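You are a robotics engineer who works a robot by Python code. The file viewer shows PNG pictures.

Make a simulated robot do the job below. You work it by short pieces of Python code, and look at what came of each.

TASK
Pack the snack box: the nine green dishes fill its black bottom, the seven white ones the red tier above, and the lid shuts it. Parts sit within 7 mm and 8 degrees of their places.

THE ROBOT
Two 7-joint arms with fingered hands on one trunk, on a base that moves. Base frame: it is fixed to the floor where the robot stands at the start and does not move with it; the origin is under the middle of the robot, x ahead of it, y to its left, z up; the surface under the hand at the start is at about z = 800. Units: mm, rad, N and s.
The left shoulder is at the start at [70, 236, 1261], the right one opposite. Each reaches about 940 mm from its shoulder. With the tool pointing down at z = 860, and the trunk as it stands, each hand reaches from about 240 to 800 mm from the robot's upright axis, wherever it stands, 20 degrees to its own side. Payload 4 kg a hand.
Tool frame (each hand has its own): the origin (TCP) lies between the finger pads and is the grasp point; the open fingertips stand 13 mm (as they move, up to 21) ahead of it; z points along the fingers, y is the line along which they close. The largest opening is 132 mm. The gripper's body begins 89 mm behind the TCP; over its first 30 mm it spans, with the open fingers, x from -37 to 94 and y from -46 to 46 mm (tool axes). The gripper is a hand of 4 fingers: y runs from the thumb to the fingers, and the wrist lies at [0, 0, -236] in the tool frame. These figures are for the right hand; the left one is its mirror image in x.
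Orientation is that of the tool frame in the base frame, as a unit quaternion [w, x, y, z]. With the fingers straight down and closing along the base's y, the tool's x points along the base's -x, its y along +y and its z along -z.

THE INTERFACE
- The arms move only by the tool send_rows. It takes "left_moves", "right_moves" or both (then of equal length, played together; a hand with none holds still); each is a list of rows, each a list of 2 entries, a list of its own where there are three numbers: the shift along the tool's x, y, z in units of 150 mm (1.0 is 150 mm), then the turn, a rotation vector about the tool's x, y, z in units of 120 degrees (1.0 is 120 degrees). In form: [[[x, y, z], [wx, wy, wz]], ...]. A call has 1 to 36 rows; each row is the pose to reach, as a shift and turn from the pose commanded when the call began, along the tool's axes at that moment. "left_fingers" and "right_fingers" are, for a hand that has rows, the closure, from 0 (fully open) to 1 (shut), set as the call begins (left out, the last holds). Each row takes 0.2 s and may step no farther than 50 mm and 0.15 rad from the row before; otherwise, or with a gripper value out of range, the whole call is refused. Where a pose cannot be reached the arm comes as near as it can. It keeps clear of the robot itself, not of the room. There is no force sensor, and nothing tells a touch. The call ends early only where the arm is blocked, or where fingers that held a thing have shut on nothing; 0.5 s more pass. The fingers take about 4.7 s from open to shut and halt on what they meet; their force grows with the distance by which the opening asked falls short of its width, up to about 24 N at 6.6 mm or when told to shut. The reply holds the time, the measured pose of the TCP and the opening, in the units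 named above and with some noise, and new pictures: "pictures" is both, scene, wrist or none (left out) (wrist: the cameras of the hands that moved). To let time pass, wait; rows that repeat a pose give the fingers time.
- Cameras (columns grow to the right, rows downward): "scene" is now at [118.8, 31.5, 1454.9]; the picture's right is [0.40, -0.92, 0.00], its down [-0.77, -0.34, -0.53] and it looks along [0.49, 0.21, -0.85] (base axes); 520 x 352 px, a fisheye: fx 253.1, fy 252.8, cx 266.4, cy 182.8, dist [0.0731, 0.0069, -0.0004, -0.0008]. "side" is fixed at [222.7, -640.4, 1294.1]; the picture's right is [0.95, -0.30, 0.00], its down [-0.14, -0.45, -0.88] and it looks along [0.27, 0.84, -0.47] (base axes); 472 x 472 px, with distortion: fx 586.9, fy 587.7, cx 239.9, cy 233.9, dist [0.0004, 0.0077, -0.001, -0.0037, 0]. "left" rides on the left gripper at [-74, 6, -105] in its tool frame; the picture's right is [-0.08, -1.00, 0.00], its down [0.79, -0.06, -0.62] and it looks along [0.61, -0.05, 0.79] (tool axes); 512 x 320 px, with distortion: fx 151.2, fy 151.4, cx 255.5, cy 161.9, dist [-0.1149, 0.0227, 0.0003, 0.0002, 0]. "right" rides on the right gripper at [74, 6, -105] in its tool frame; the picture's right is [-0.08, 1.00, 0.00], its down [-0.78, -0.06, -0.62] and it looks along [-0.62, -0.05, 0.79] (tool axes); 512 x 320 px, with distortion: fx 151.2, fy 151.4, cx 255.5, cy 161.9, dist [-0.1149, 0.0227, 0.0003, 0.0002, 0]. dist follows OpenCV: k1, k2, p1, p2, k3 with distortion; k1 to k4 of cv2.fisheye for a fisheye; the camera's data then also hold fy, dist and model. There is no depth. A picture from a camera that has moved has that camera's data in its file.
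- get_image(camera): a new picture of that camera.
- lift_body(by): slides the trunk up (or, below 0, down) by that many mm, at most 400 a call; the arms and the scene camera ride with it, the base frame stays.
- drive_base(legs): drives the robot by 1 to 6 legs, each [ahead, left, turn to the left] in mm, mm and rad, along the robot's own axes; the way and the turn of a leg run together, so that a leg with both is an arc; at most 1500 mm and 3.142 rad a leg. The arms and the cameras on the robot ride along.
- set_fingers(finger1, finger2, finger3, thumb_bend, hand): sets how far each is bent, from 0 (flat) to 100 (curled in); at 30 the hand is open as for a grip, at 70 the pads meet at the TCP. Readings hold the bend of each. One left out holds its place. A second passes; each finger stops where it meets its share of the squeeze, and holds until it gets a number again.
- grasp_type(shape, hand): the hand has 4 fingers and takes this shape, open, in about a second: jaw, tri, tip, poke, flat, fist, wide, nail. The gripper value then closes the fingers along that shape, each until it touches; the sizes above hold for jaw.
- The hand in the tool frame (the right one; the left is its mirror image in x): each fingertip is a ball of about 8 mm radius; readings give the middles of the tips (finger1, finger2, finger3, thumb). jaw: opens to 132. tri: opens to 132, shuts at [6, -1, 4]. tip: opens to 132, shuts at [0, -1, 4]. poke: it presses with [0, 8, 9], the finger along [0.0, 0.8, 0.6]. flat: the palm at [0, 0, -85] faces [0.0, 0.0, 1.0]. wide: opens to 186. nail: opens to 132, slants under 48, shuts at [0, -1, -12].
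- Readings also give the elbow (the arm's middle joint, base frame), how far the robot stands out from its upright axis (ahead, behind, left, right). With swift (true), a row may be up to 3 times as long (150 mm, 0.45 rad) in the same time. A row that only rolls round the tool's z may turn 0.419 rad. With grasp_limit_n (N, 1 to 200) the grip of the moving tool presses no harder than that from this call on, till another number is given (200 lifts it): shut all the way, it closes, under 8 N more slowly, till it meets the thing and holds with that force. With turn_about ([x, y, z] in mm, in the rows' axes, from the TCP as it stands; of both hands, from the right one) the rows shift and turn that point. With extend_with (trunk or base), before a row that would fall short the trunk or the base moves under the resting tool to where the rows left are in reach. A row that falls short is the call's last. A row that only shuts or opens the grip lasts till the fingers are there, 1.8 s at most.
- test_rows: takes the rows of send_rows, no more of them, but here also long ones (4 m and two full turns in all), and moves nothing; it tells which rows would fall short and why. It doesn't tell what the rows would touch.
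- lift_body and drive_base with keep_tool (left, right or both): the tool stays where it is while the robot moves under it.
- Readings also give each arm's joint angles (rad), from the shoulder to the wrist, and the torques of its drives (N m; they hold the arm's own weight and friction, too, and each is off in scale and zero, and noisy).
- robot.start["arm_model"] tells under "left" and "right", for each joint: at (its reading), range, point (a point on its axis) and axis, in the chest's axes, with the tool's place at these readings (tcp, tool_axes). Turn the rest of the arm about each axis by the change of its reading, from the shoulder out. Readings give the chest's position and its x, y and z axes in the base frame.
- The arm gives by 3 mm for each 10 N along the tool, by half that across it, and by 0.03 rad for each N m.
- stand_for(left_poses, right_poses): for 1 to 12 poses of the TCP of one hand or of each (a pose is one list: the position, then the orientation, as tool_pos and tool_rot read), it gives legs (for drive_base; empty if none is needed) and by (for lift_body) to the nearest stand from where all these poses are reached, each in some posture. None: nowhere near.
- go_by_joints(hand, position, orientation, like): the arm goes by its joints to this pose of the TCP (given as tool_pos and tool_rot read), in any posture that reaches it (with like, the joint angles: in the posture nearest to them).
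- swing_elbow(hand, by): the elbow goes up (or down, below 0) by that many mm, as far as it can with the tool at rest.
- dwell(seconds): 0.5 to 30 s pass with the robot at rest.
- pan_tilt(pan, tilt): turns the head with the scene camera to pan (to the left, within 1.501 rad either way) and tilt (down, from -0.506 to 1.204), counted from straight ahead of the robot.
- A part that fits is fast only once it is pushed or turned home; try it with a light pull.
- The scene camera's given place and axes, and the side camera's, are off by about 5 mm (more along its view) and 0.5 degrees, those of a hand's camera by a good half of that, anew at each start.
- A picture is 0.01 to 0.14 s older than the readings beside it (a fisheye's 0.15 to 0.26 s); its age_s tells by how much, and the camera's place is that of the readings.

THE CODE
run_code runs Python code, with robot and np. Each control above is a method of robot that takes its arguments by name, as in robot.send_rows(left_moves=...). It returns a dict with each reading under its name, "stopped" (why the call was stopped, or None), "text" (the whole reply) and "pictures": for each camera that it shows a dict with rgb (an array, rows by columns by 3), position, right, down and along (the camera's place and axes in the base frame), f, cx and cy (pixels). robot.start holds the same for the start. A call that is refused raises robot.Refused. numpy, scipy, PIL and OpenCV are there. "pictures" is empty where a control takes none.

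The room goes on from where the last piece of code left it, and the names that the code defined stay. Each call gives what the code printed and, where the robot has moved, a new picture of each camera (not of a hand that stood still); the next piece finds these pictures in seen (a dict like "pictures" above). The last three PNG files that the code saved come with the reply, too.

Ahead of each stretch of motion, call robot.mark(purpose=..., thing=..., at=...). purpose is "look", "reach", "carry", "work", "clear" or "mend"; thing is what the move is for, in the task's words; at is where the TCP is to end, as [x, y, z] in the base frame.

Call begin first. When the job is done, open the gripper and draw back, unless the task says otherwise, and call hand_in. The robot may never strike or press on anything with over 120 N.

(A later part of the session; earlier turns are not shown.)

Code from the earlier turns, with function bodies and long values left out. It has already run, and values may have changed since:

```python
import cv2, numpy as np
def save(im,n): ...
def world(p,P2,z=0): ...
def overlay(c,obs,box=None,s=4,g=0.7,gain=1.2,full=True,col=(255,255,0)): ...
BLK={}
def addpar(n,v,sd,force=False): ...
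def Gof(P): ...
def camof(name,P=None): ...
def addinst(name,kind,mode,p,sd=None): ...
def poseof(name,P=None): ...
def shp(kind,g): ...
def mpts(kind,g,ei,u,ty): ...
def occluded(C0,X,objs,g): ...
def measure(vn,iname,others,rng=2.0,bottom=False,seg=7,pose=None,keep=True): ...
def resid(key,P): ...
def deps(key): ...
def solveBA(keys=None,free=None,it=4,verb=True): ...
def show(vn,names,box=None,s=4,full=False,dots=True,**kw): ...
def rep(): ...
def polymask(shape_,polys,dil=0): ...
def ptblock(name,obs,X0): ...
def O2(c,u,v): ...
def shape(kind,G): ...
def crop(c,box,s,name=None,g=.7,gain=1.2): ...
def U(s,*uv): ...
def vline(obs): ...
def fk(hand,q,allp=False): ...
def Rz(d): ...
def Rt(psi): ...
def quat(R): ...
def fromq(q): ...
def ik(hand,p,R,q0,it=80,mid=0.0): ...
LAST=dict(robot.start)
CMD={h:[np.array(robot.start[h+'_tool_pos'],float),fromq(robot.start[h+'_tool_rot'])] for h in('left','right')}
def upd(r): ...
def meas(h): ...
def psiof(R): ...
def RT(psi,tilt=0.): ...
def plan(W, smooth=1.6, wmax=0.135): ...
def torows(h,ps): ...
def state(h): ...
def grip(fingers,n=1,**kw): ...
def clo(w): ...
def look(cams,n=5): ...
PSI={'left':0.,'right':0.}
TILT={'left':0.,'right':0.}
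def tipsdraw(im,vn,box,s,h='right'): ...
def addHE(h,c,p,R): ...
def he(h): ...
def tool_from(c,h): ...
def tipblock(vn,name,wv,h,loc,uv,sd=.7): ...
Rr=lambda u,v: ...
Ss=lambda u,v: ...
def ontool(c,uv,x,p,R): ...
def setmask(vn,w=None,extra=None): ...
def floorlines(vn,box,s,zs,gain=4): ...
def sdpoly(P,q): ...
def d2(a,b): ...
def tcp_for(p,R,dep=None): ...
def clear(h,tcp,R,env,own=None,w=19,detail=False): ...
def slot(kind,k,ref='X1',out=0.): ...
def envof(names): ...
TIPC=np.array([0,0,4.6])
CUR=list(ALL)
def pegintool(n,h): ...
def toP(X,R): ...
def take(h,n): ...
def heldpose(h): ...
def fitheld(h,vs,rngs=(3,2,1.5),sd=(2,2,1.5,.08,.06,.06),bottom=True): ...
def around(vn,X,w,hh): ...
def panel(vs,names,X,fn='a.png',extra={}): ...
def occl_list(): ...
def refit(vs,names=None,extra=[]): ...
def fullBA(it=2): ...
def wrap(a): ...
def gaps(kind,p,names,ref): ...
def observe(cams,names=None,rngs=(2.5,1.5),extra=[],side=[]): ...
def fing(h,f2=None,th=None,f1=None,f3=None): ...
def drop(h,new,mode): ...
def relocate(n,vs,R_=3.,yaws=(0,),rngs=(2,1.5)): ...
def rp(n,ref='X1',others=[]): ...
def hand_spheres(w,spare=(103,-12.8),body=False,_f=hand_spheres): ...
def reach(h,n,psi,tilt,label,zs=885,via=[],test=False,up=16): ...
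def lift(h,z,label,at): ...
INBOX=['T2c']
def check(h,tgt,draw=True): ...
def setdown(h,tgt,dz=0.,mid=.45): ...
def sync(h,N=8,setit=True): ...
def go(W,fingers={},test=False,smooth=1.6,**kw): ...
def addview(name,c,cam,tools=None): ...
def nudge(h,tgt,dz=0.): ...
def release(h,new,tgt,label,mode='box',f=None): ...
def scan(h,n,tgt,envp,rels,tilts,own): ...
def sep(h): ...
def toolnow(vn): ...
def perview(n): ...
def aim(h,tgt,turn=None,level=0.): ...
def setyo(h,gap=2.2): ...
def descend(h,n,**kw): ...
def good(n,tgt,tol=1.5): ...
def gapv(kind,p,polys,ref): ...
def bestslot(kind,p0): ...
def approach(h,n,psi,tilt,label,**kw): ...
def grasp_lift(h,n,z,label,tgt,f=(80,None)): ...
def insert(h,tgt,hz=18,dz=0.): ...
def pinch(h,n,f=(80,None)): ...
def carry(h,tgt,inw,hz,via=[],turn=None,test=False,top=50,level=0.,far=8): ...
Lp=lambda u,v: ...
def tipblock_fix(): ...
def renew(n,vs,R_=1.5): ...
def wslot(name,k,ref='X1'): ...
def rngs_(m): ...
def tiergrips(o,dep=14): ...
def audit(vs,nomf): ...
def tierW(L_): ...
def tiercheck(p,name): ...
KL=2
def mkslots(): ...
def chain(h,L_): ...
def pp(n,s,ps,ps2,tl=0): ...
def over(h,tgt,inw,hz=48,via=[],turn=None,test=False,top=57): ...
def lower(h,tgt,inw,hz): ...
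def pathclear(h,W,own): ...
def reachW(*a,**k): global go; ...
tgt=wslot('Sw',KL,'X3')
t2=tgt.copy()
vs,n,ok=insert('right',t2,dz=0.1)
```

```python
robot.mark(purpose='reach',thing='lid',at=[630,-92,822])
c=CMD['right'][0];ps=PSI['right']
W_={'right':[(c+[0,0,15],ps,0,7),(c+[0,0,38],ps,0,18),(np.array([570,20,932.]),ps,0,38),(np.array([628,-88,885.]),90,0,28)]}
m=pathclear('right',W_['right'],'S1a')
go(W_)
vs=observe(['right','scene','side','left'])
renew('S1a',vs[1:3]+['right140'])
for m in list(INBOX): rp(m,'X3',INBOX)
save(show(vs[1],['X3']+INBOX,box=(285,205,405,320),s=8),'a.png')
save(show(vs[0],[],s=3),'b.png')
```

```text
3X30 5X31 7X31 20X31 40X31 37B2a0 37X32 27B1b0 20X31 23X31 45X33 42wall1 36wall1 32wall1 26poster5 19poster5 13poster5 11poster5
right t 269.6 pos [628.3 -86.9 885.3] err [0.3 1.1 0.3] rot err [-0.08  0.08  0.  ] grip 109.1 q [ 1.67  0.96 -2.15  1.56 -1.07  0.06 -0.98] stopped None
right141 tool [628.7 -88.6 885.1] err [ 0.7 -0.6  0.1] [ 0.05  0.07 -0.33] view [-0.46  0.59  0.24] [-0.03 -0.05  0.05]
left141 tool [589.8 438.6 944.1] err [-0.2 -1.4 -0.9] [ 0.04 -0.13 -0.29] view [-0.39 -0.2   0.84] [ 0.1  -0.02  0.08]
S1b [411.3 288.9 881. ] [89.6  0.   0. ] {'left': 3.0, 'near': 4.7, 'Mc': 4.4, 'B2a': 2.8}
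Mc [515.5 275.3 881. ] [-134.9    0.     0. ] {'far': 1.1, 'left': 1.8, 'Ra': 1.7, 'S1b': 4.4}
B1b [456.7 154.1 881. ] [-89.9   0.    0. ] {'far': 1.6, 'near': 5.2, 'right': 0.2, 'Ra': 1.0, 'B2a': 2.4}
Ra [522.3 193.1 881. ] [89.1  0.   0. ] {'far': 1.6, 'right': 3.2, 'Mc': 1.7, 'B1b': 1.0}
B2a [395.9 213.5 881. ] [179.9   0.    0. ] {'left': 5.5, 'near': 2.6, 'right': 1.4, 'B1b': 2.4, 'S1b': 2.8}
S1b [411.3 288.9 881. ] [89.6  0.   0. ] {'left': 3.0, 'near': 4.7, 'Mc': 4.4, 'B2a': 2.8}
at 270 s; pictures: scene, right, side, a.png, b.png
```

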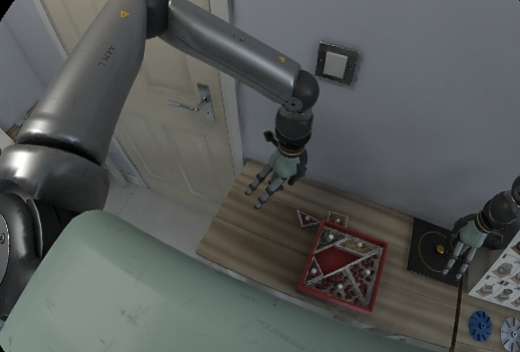

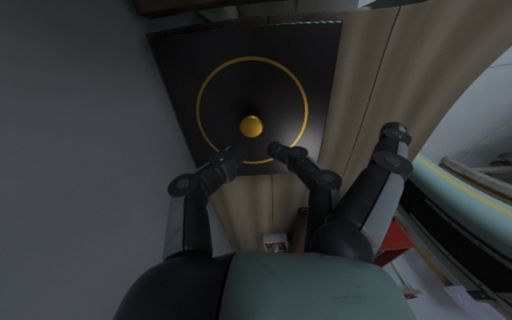

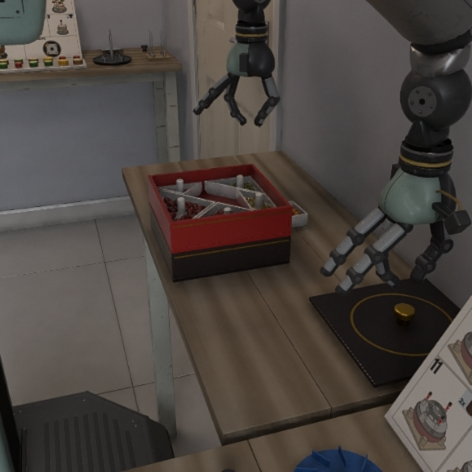

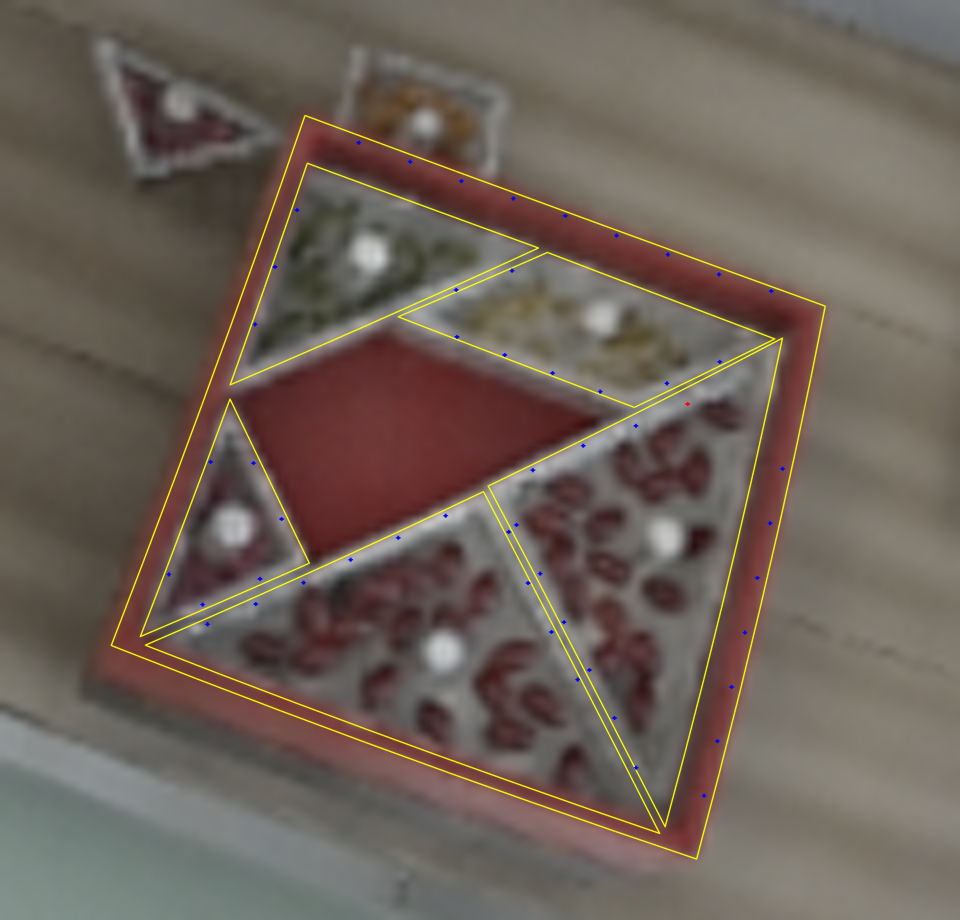

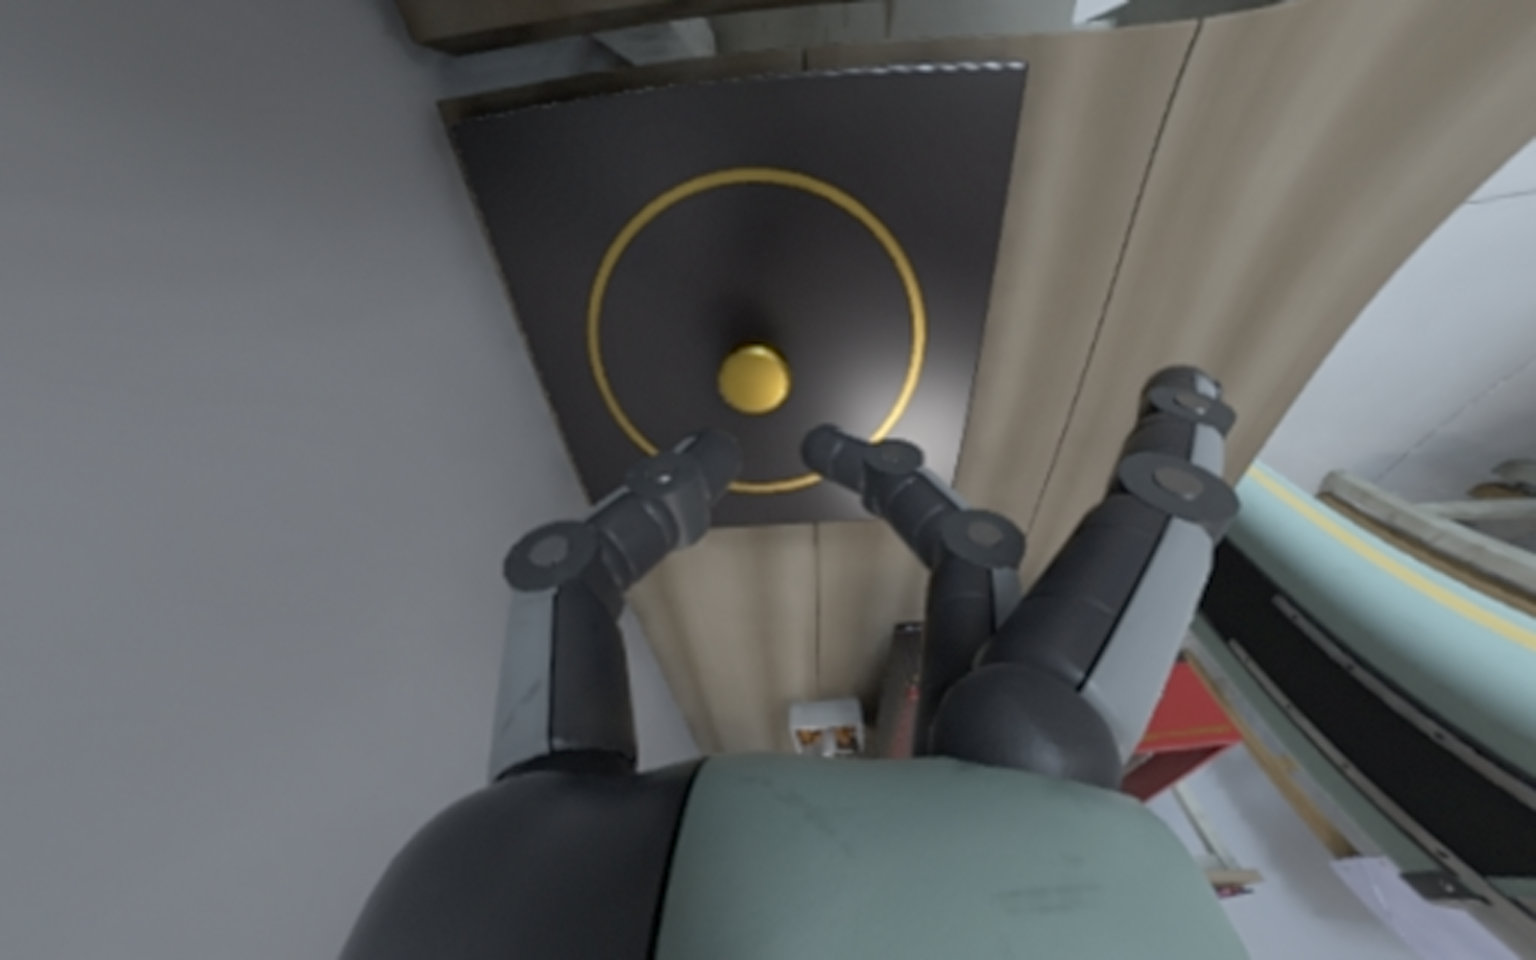

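```python
BLK.pop(('scene141','Ra'),None);solveBA([k for k in BLK if k[1]=='Ra'],['o:Ra'],it=2,verb=False);rp('Ra','X3',INBOX)
print([k for k in BLK if k[1]=='Ra'])
DEP=3.1;TIPC[1]=1.0
tS=wslot('Si',KL,'X3');envp=envof(['X3']+INBOX);env=envof(CUR);o=poseof('S2')
for rel in (5,10,15,18,20,22,25,30,40,50,60,70):
    row=[]
    for t in (-4,0,2,4,6,8):
        b=RT(np.degrees(tS[3])+rel,t);a=RT(np.degrees(o[3])+rel,t)
        row.append('%4.1f %s%d'%clear('left',tcp_for(tS,b),b,envp,'Si_')+'/%4.1f'%clear('left',tcp_for(o,a),a,env,'S2')[0])
    print(rel,'   '.join(row))
print(gaps('S',tS,INBOX,'X3'),gaps('Q',wslot('Q',KL,'X3'),INBOX,'X3'))
print(LAST['left_bend'],LAST['left_fingertips'])
chain('left',pp('S2','Si',12,20,4)+pp('Q','Q',198,148))
```

```text
Ra [522.3 193.1 881. ] [89.1  0.   0. ] {'far': 1.6, 'right': 3.2, 'Mc': 1.7, 'B1b': 1.0}
[('right122', 'Ra'), ('side122', 'Ra'), ('side123', 'Ra'), ('scene123', 'Ra'), ('scene125', 'Ra'), ('right127', 'Ra'), ('right128', 'Ra'), ('right129', 'Ra'), ('right130', 'Ra'), ('right131', 'Ra'), ('side132', 'Ra'), ('scene132', 'Ra'), ('right136', 'Ra'), ('right137', 'Ra'), ('right138', 'Ra'), ('right139', 'Ra'), ('right140', 'Ra'), ('left141', 'Ra')]
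5 -0.8 X33/ 2.4    0.7 X33/ 7.2    1.5 X33/ 9.1    1.9 X32/10.7    1.4 X32/12.1    0.8 X32/13.3
10 -1.7 X33/ 6.0   -0.0 X33/10.8    0.8 X33/13.1    1.5 X33/14.3    2.0 X32/15.6    1.5 X32/16.7
15 -1.7 X33/ 9.5   -0.1 X33/14.3    0.7 X33/16.6    1.5 X33/17.8    2.2 X32/18.9    1.7 X32/19.6
18 -1.7 X33/11.6   -0.0 X33/16.4    0.7 X33/18.6    1.5 X33/19.7    2.1 X32/20.7    1.5 X32/19.9
20 -1.2 X33/13.0    0.3 X33/17.8    1.0 X33/19.9    1.7 X33/21.0    1.9 X32/21.4    1.3 X32/20.2
22 -0.2 X33/14.4    1.0 X33/19.2    1.6 X33/21.2    1.8 X32/22.1    1.5 X32/21.7    1.0 X32/20.5
25  2.1 X33/16.5    2.0 X32/21.3    1.5 X32/23.0    1.1 X32/23.4    0.7 X32/22.2    0.4 X32/21.0
30  2.0 X32/19.5    0.8 X32/23.8    0.2 X32/25.5   -0.3 X32/24.4   -0.9 X32/23.2   -1.3 X32/22.1
40  1.5 X32/19.7   -0.1 X32/24.6   -0.9 X32/27.2   -1.7 X32/26.9   -2.6 X32/25.8   -3.4 X32/24.8
50  1.4 Ra1/20.2    1.4 Ra1/25.5    1.4 Ra1/28.2    0.8 X32/30.1   -0.1 X32/29.2   -1.0 X32/28.3
60  1.4 Ra1/20.9    1.4 Ra1/26.5    1.4 Ra1/29.3    1.4 Ra1/32.1    1.4 Ra1/33.2    1.4 Ra1/32.5
70  1.4 Ra1/21.8    1.4 Ra1/27.4    1.4 Ra1/30.2    1.4 Ra1/33.1    1.4 Ra1/35.9    1.4 Ra1/36.4
{'Mc': 4.2, 'B1b': 2.1, 'Ra': 1.9, 'B2a': 3.2} {'left': 2.3, 'Mc': 2.4, 'B1b': 4.5, 'Ra': 4.2, 'B2a': 3.1, 'S1b': 0.2}
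[0.0, 65.0, 0.0, 65.0] [[-22.6, 104.1, -12.9], [0.0, 16.4, 4.6], [23.2, 103.1, -13.4], [-0.6, -16.5, 2.9]]
left 14 OK
at 270 s; pictures: scene, side
```

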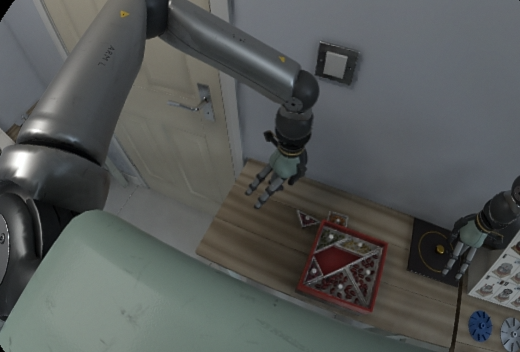

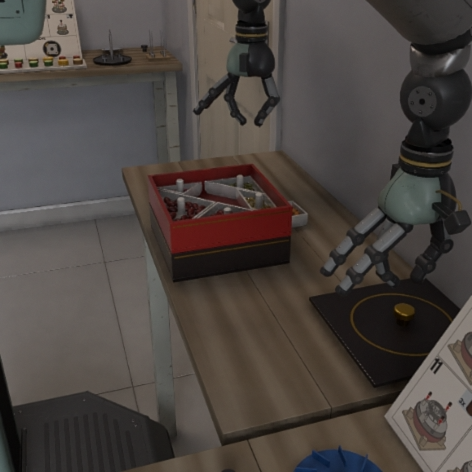

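```python
robot.mark(purpose='reach',thing='white small triangle dish',at=np.r_[poseof('S2')[:2],838].round(1).tolist())
fing('left',63.5)
DEP=3.2
W_=reachW('left','S2',10.5,5.5,'x',zs=915);print([(w[0].round(),w[1:]) for w in W_['left']])
m=pathclear('left',W_['left'],'S2')
if m>6:
    ok=approach('left','S2',10.5,5.5,'white small triangle dish',zs=915);print(ok)
```

```text
fingers [0.0, 63.0, 0.0, 65.0] [[-22.6, 104.1, -12.9], [0.2, 19.2, 5.5], [23.2, 103.1, -13.4], [-0.6, -16.5, 2.9]] pos [590.0, 440.5, 944.0] None
14 rows every row is in reach
[(array([574., 359., 915.]), (10.5, 5.5, 38)), (array([573., 353., 858.]), (10.5, 5.5, 16)), (array([573., 353., 838.]), (10.5, 5.5, 8))]
30wall5 28wall5 26wall5 24wall5 23wall5 22wall5 21wall5 21wall5 21wall5 21X31 21X31 21X31 21X31 21X31
left t 273.0 pos [574.  352.  857.3] err [ 1.  -1.1 -0.4] rot err [ 0.13  0.15 -0.28] grip 108.3 q [ 1.68  0.11 -2.27  1.62 -0.87  0.17 -1.46] stopped None
left142 tool [573.7 352.5 857.8] err [ 0.8 -0.6  0.1] [ 0.03 -0.03 -0.27] view [-0.69  1.45  0.95] [ 0.08 -0.05  0.04]
[572.37 353.81 822.66  -0.14] [-0.9  1.5 21.5]
left t 274.3 pos [572.4 353.5 838.1] err [ 0.2 -0.2  0.4] rot err [ 0.02  0.14 -0.17] grip 108.3 q [ 1.61  0.12 -2.24  1.57 -0.9   0.13 -1.5 ] stopped None
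left143 tool [572.2 353.8 838. ] err [0.  0.1 0.3] [-0.02 -0.11 -0.22] view [-1.66 -0.42 -0.91] [ 0.14 -0.04  0.14]
 peg [-0.3 -0.   1.6] [[0.2, 19.2, 5.5], [-0.6, -16.5, 2.9]]
True
at 274 s; pictures: scene, left, side, b.png
```

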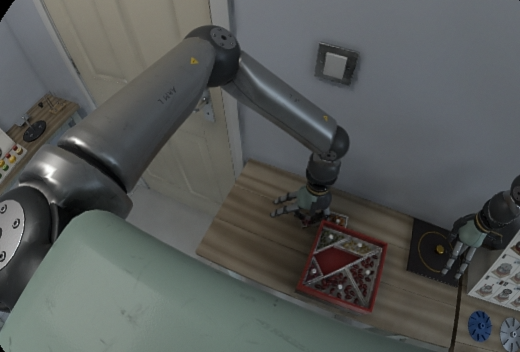

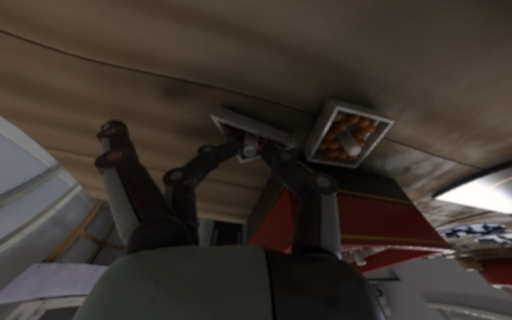

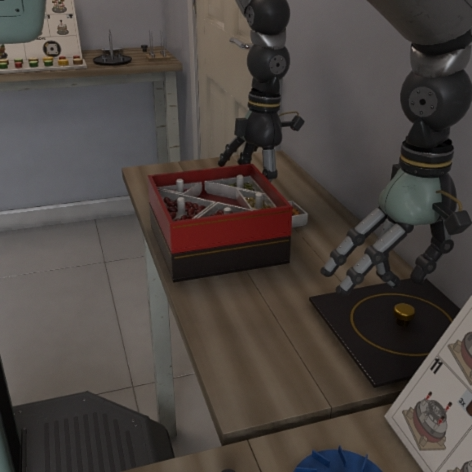

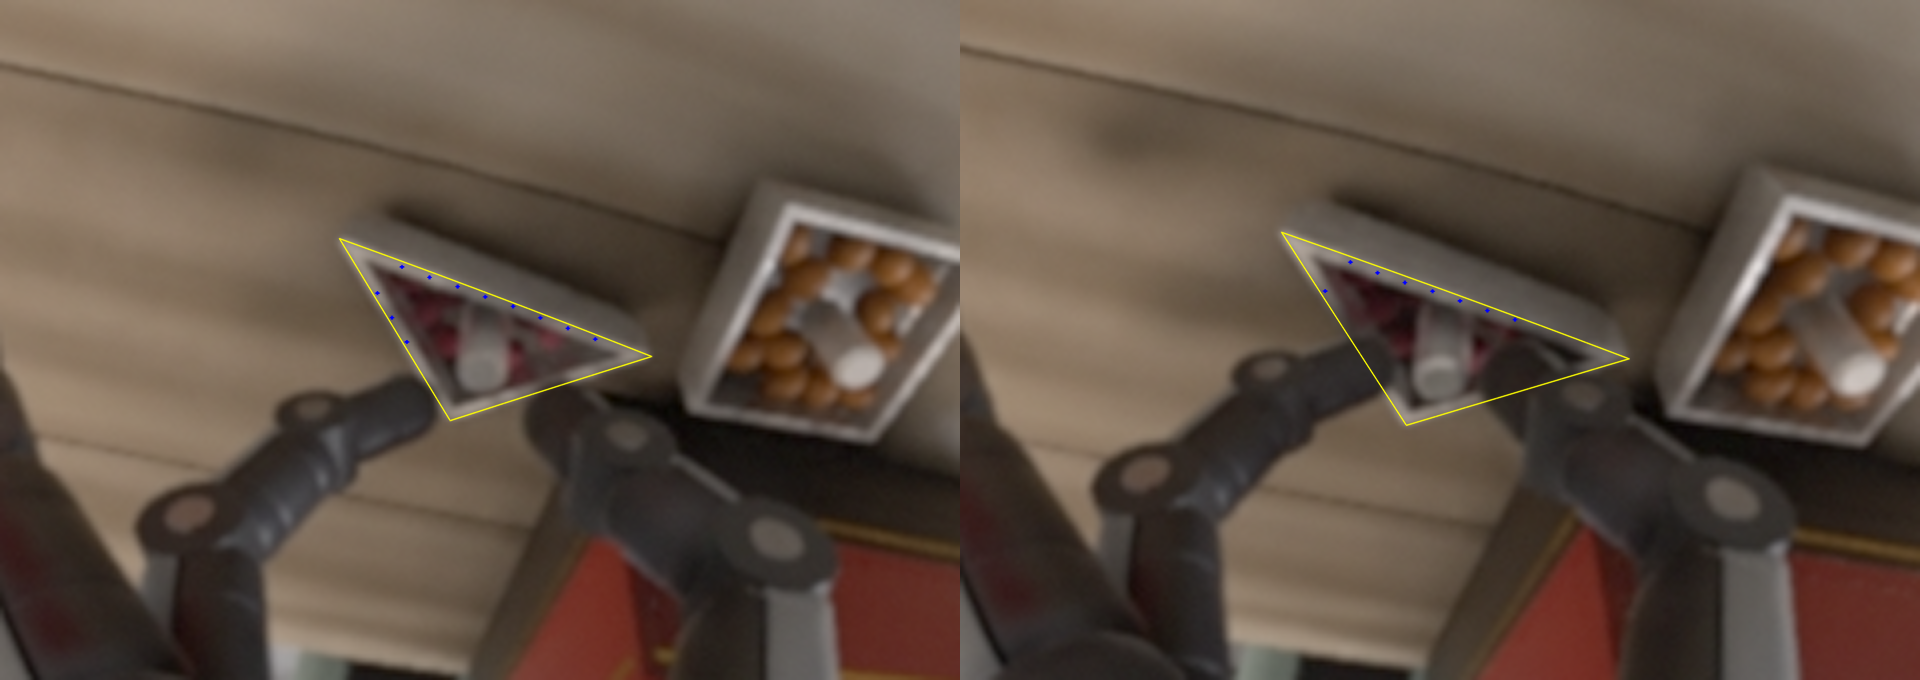

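```python
tgt=wslot('Si',KL,'X3')
print(grasp_lift('left','S2',949,'white small triangle dish',tgt,f=(80,68.4)))
```

```text
fingers [0.0, 68.0, 0.0, 69.0] [[-22.6, 104.1, -12.9], [0.2, 12.6, 3.4], [23.2, 103.1, -13.4], [-0.2, -12.5, 5.1]] pos [572.4, 353.1, 838.5] None
left144 tool [572.2 353.5 838.2] err [-0.  -0.3  0.5] [-0.11 -0.12 -0.24] view [-1.73 -0.45 -0.83] [ 0.13 -0.04  0.17]
 sep 25.1
held S2@144 [572.6 353.7 822.6] [-7.4  0.   0. ] change [ 0.6 -2.2 -0. ] [0.4 0.  0. ] sd [0.33 0.32 0.49] [0.7 1.1 1.1] peg [-0.6  0.2  1.8] [11, 0]
left t 277.5 pos [571.5 353.8 949.7] err [-0.7  0.1  0.7] rot err [ 0.02  0.14 -0.17] grip 104.7 q [ 1.81  0.2  -2.12  1.76 -1.03  0.24 -1.42] stopped None
left145 tool [571.3 354.1 950. ] err [-0.9  0.4  1. ] [ 0.07 -0.08 -0.15] view [-0.82  1.06 -1.23] [ 0.18  0.1  -0.04]
[[0.2, 12.6, 3.4], [-0.2, -12.5, 5.1]]
held S2@145 [570.7 356.1 933. ] [-9.1  5.1  0.2] change [-0.9  1.6 -1.5] [-1.8  4.9  0.2] sd [0.43 0.51 0.43] [0.8 1.2 1.9] peg [0.  0.8 3.4] [10, 6]
 sep 25.1
True
at 277 s; pictures: scene, left, side, a.png
```

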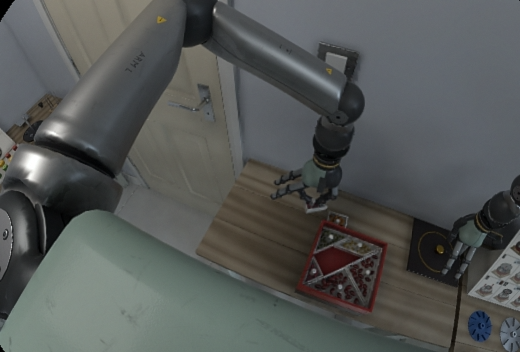

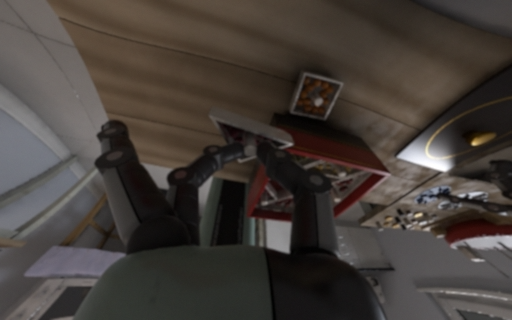

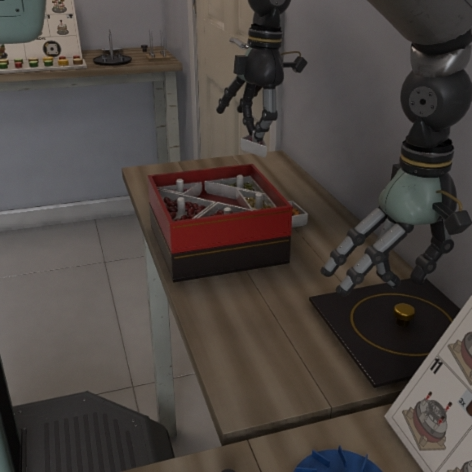

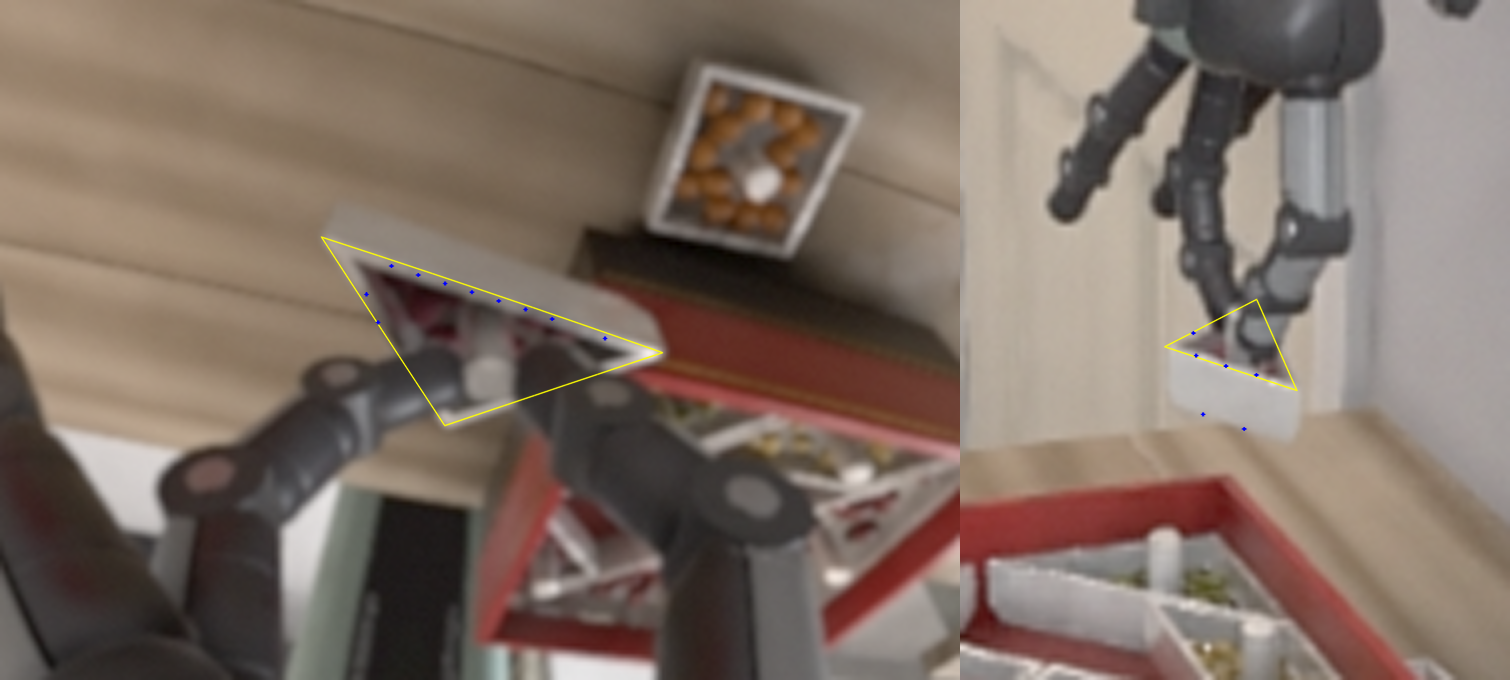

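```python
vs,n=carry('left',tgt,(-2,2.5),30,via=[((555,332,954),0.2,12),((500,255,953),0.85,22)],top=50,far=3)
```

```text
left t 280.2 pos [484.  214.3 929. ] err [-0.  -0.8  1. ] rot err [-0.09 -0.05  0.  ] grip 104.7 q [ 1.7  -0.12 -1.99  1.7  -1.06  0.15 -0.98] stopped None
left146 tool [483.8 215.  928.7] err [-0.2 -0.1  0.7] [ 0.01  0.01 -0.08] view [-1.46  1.   -0.71] [-0.01  0.04 -0.09]
held S2@146 [483.3 216.8 912.3] [0.3 4.  2.2] change [ 0.3 -0.   0.6] [ 0.3 -0.9  1. ] sd [0.31 0.32 0.32] [0.7 1.1 1.4] peg [-0.5  0.8  2.7] [11, 6]
 off [-1.7  1.3 31.3] 0.3 {'Mc': 4.4, 'B1b': 2.1, 'Ra': 3.9, 'B2a': 3.0} [[0.2, 12.6, 3.4], [-0.2, -12.5, 5.1]] [0.0, 68.0, 0.0, 70.0]
at 280 s; pictures: scene, left, side, a.png
```

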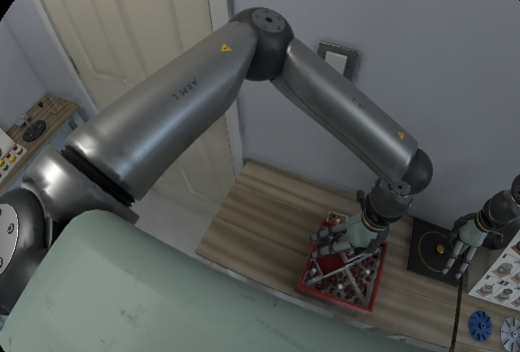

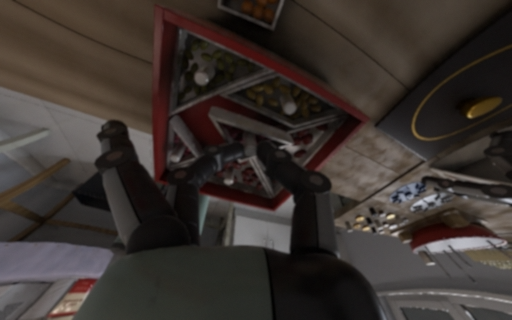

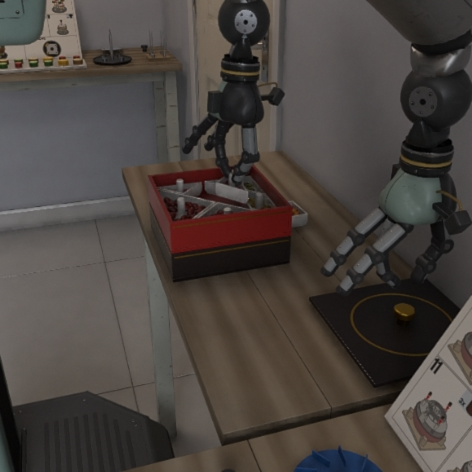

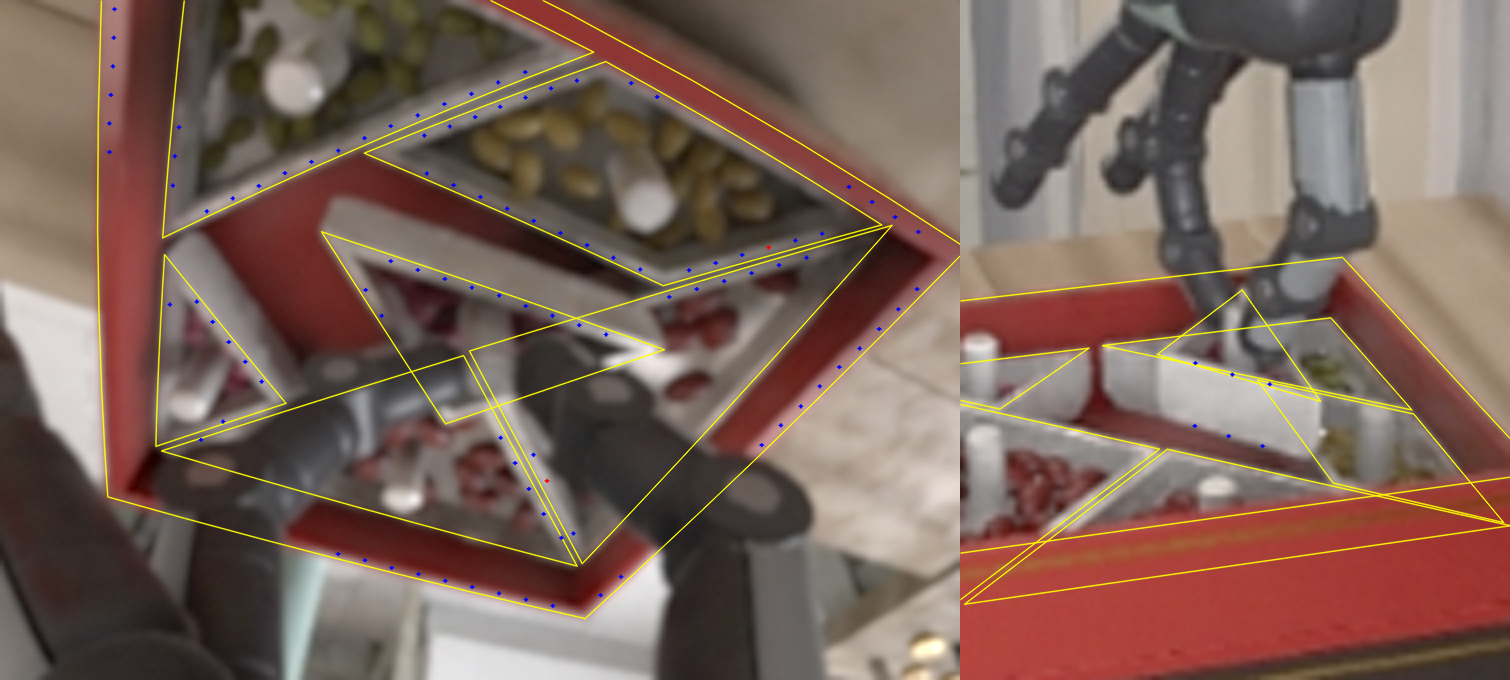

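```python
t2=tgt.copy();t2[:2]+=[0.0,0.1]
vs,n,ok=insert('left',t2,dz=0.3);print(ok)
```

```text
left t 281.5 pos [487.  212.4 913.9] err [ 0.8 -0.7 -0.9] rot err [-0.09 -0.05  0.35] grip 104.7 q [ 1.68 -0.14 -2.01  1.67 -1.05  0.14 -1.  ] stopped None
left147 tool [485.6 212.4 915.2] err [-0.6 -0.7  0.4] [-0.1  -0.11  0.28] view [ 0.01 -0.15  0.33] [ 0.21  0.18 -0.08]
held S2@147 [485.2 214.3 898.8] [0.2 4.1 2.6] change [0.1 0.1 0.1] [-0.1  0.2  0.5] sd [0.62 0.36 0.62] [1.1 2.  2.5] peg [-0.7  0.7  2.6] [11, 3]
 off [ 0.2 -1.3 17.8] 0.3 {'Mc': 4.9, 'B1b': 1.6, 'Ra': 2.1, 'B2a': 2.6} [[0.2, 12.6, 3.4], [-0.2, -12.5, 5.1]] [0.0, 68.0, 0.0, 70.0]
left t 283.0 pos [485.9 213.3 896.7] err [-0.5 -0.1 -0.5] rot err [-0.02  0.08  0.05] grip 104.5 q [ 1.65 -0.15 -2.04  1.64 -1.03  0.12 -1.02] stopped None
left148 tool [485.7 213.  896.8] err [-0.7 -0.4 -0.4] [-0.06 -0.1  -0.04] view [-0.29  0.05 -0.06] [ 0.16  0.13 -0.04]
held S2@148 [485.2 213.8 880.6] [-1.9  3.5  2.3] change [-0.  -1.   0.1] [-1.6 -0.8 -0.3] sd [0.67 0.38 0.67] [1.7 3.  2.9] peg [-0.3 -0.   2.5] [8, 1]
 off [ 0.3 -1.8 -0.4] -1.9 {'Mc': 4.4, 'B1b': 0.0, 'Ra': 1.9, 'B2a': 3.0} [[0.2, 12.6, 3.4], [-0.4, -11.9, 5.4]] [0.0, 68.0, 0.0, 70.0]
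False
at 283 s; pictures: scene, left, side, a.png
```

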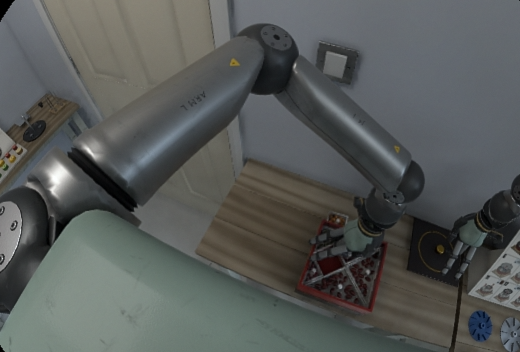

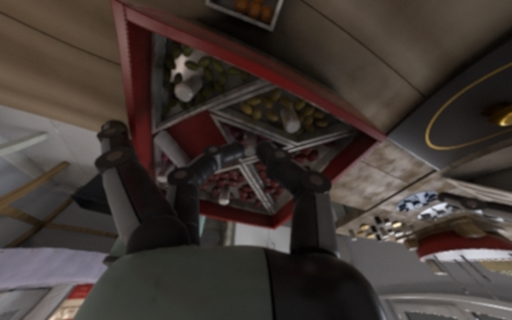

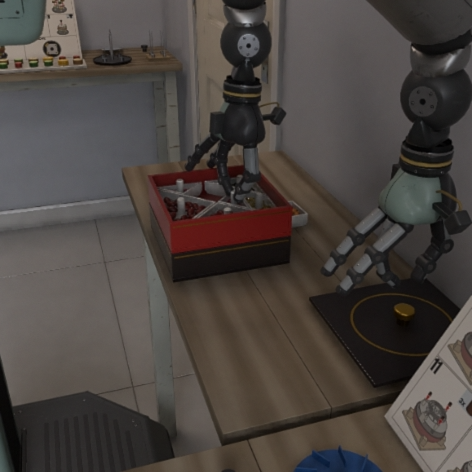

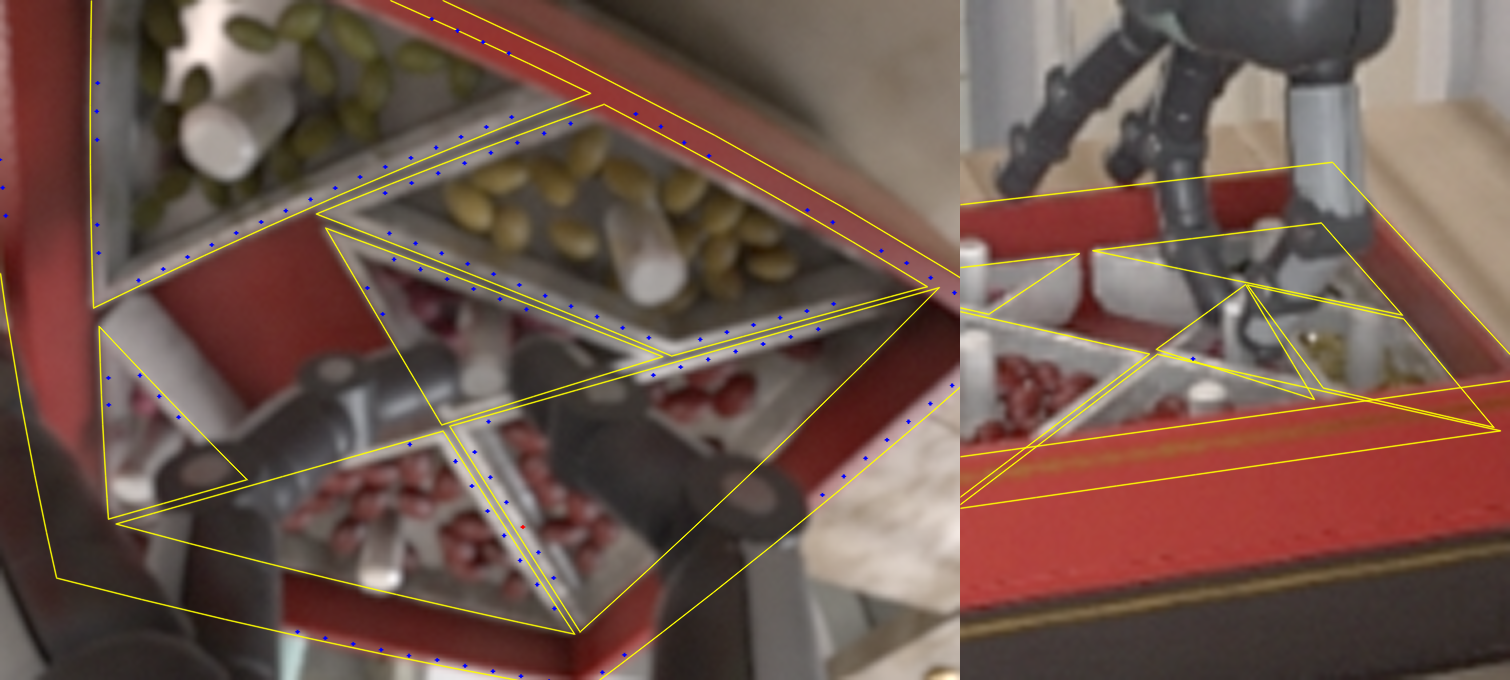

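```python
vs=release('left','S2a',tgt,'white small triangle dish',mode='tier',f=(63.7,66.6))
tQ=wslot('Q',KL,'X3');print(gaps('Q',tQ,INBOX,'X3'));print(bestslot('Q',tQ))
envp=envof(['X3']+INBOX);env=envof(CUR);o=poseof('Q');print(np.degrees(o[3]))
DEP=3.9
for rel in (45,50,55,60,65,70):
    row=[]
    for t in (-6,-3,0):
        b=RT(np.degrees(tQ[3])+rel,t);a=RT(np.degrees(o[3])+rel+180,t)
        row.append('%4.1f %s%d'%clear('left',tcp_for(tQ,b),b,envp,'Q_')+'/%4.1f %s%d'%clear('left',tcp_for(o,a),a,env,'Q'))
    print(rel,'   '.join(row))
for ps in range(-30,230,10):
    print(ps,['%4.1f %s%d'%clear('left',tcp_for(o,RT(ps,t)),RT(ps,t),env,'Q') for t in (-8,0,8,15)])
```

```text
fingers [0.0, 63.0, 0.0, 66.0] [[-22.6, 104.1, -12.9], [0.2, 18.9, 4.6], [23.2, 103.1, -13.4], [-0.1, -17.3, 4.8]] pos [485.8, 213.2, 896.6] None
left149 tool [485.7 212.9 896.6] err [-0.7 -0.5 -0.6] [-0.04 -0.09 -0.04] view [-0.31  0.01  0.01] [ 0.15  0.14 -0.03]
score 9.8
PLACED S2a off [ 1.  -1.8  0. ] 0.0 {'Mc': 4.8, 'B1b': 1.6, 'Ra': 0.8, 'B2a': 2.6} peg [-0.8  0.6  1.8]
{'left': 2.3, 'Mc': 2.4, 'B1b': 4.5, 'Ra': 4.2, 'B2a': 3.2, 'S1b': 0.3, 'S2a': 4.3}
slot shift [ 0.7 -1.2 -0.4] {'left': 3.5, 'Mc': 2.6, 'B1b': 3.4, 'Ra': 2.9, 'B2a': 2.7, 'S1b': 1.8, 'S2a': 2.8}
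[455.77455516 259.27936025 881.01915284   1.56400153   0.           0.        ]
-40.22634388590487
45  1.9 X32/24.0 wall4    0.7 X32/23.6 X32   -0.7 X32/19.7 X32
50  4.6 X32/24.2 wall4    3.3 X32/28.5 X32    1.9 X32/24.6 X32
55  7.1 Mc1/24.4 wall4    7.1 Mc1/27.0 X31    6.6 X32/24.5 X31
60  7.4 Mc1/24.7 wall4    7.4 Mc1/23.0 X31    7.4 Mc1/20.6 X31
65  7.8 Mc1/21.3 X31    7.8 Mc1/19.0 X31    7.8 Mc1/16.8 X31
70  5.5 B1b3/17.4 X31    7.0 B1b3/15.2 X31    8.4 Mc1/13.1 X31
-30 [' 7.1 X31', '12.9 X31', '13.5 wall5', '10.1 wall5']
-20 ['12.9 X31', '16.2 wall5', '11.5 wall5', ' 7.8 wall5']
-10 ['13.9 X33', '15.3 wall5', '10.3 wall5', ' 6.5 wall5']
0 [' 5.0 X33', '15.2 wall5', '10.2 wall5', ' 6.2 wall5']
10 ['-3.8 X33', ' 6.1 X33', '10.9 wall5', ' 7.1 wall5']
20 ['-12.4 X33', '-3.9 X33', ' 4.6 X33', ' 8.9 wall5']
30 ['-11.7 X33', '-12.0 X33', '-6.7 X33', ' 0.4 X33']
40 ['-11.1 X33', '-11.5 X33', '-11.7 X33', '-10.8 X33']
50 ['-10.6 X33', '-11.2 X33', '-11.3 X33', '-11.5 X33']
60 ['-12.4 Mc3', '-6.4 Mc3', '-5.8 X33', '-8.9 X33']
70 ['-11.9 X32', '-12.1 X32', '-13.4 Mc3', '-9.6 Mc3']
80 ['-10.4 Mc3', '-9.8 Mc2', '-11.1 X32', '-11.7 X32']
90 ['-10.0 Ra3', '-9.8 Ra3', '-10.3 Mc3', '-10.6 X32']
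100 ['-11.1 X33', '-11.7 Mc2', '-12.5 Mc2', '-9.1 Ra3']
110 ['-11.4 X33', '-11.6 X33', '-10.2 Mc2', '-10.4 Mc2']
120 ['-11.0 X33', '-12.8 Ra3', '-12.6 X33', '-11.7 X33']
130 ['-11.6 X33', '-11.0 X33', '-11.9 X33', '-12.0 X33']
140 ['-11.8 X32', '-9.1 Ra2', '-10.0 X33', '-11.1 X33']
150 ['-12.2 X32', '-12.0 X32', '-9.1 Ra2', '-10.1 Ra2']
160 ['-11.2 X32', '-11.6 X32', '-12.7 X32', '-9.8 Ra2']
170 [' 2.4 X32', '-0.3 X32', '-3.8 X32', '-11.7 X32']
180 ['19.8 X32', '15.1 X32', ' 5.0 X32', '-4.3 X32']
190 ['20.9 wall4', '24.8 X32', '13.9 X32', ' 3.6 X32']
200 ['21.6 wall4', '20.4 X31', '12.8 X31', ' 4.7 X31']
210 ['18.7 X31', '12.9 X31', ' 7.0 X31', '-0.2 X31']
220 ['11.2 X31', ' 6.1 X31', ' 1.0 X31', '-4.3 X31']
at 284 s; pictures: scene, left, side, a.png
```

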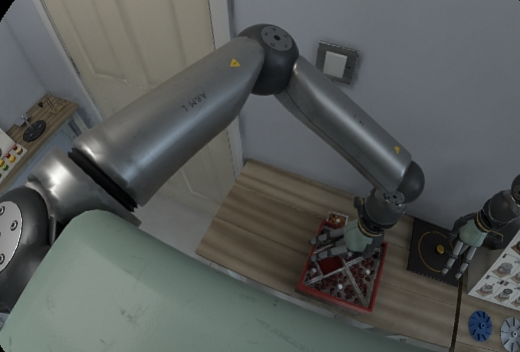

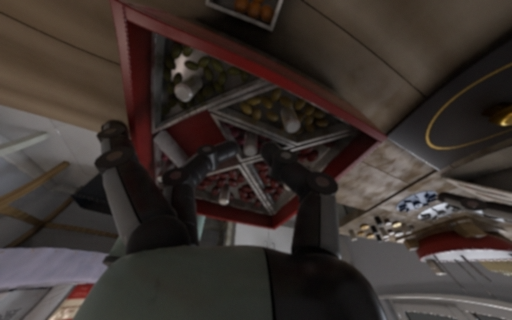

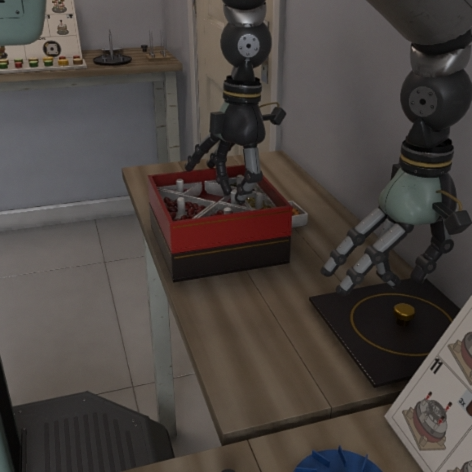

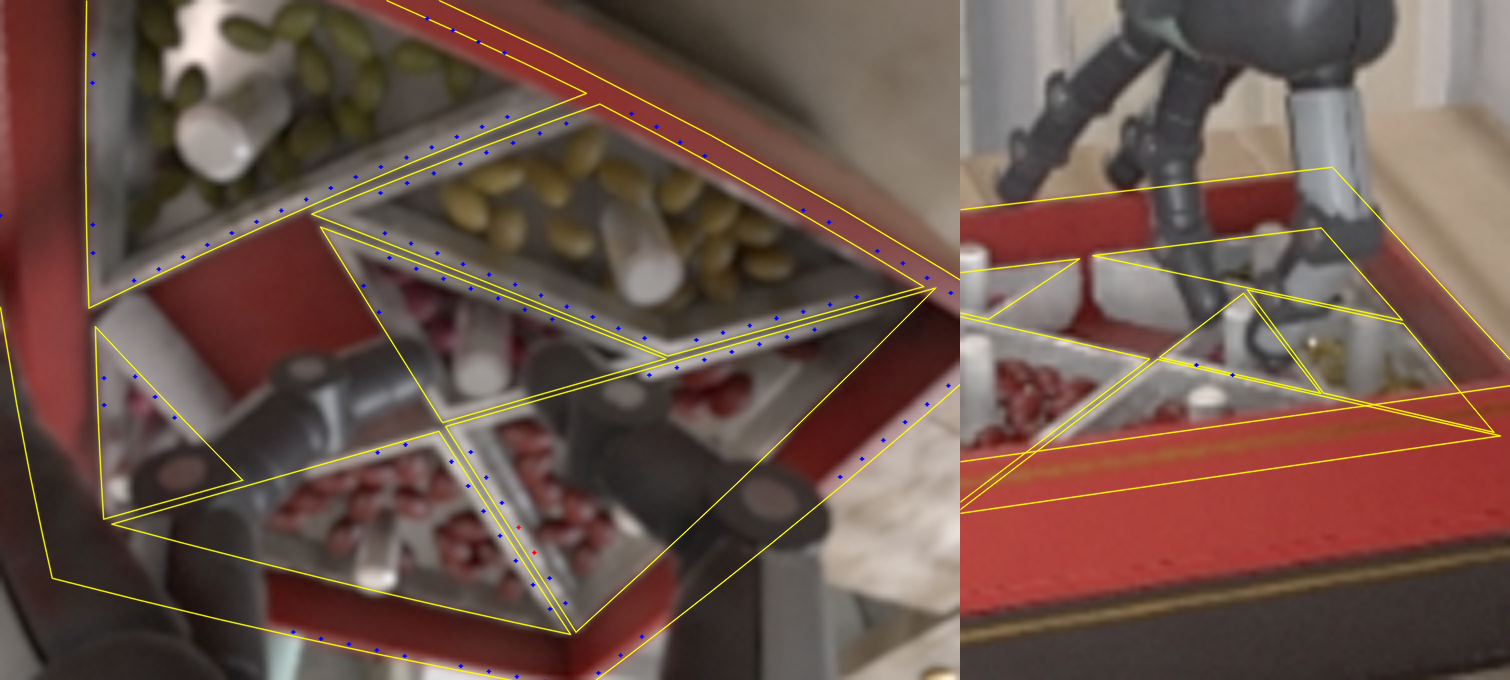

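```python
tQb=bestslot('Q',tQ)
for ps in range(-30,11,5):
    print(ps,['%4.1f %s%d'%clear('left',tcp_for(o,RT(ps,t)),RT(ps,t),env,'Q')+' | '+' '.join('%4.1f %s%d'%clear('left',tcp_for(tQb,RT(ps+d,t)),RT(ps+d,t),envp,'Q_') for d in (-50,40,130)) for t in (0,)])
up_={h:[(CMD[h][0]+[0,0,40],PSI[h],TILT[h])] for h in CMD}
chain('left',up_['left']+pp('Q','Q',-15,25))
print(LAST['left_joint angles'],LAST['left_elbow'])
```

```text
slot shift [ 0.7 -1.2 -0.4] {'left': 3.5, 'Mc': 2.6, 'B1b': 3.4, 'Ra': 2.9, 'B2a': 2.7, 'S1b': 1.8, 'S2a': 2.8}
-30 ['12.9 X31 | -0.7 X33  5.7 X30 -0.9 X33']
-25 ['16.6 X31 | -0.9 X33  6.3 X30 -0.9 X33']
-20 ['16.2 wall5 |  0.3 X33  7.1 X30 -0.3 X33']
-15 ['15.7 wall5 |  2.0 X32  8.2 X30  1.0 X32']
-10 ['15.3 wall5 |  0.5 X32  7.8 S2a1 -0.2 X32']
-5 ['15.2 wall5 | -0.7 X32  7.5 S2a1 -0.9 X32']
0 ['15.2 wall5 | -0.9 X32  5.2 X33 -0.9 X32']
5 ['10.9 X33 |  0.1 X32  0.0 X33 -0.5 X32']
10 [' 6.1 X33 |  5.3 X32 -0.9 X33  2.4 X32']
left 7 OK
[1.646, -0.148, -2.044, 1.637, -1.03, 0.122, -1.023] [516.5, 475.7, 1340.8]
at 284 s; pictures: scene, side
```

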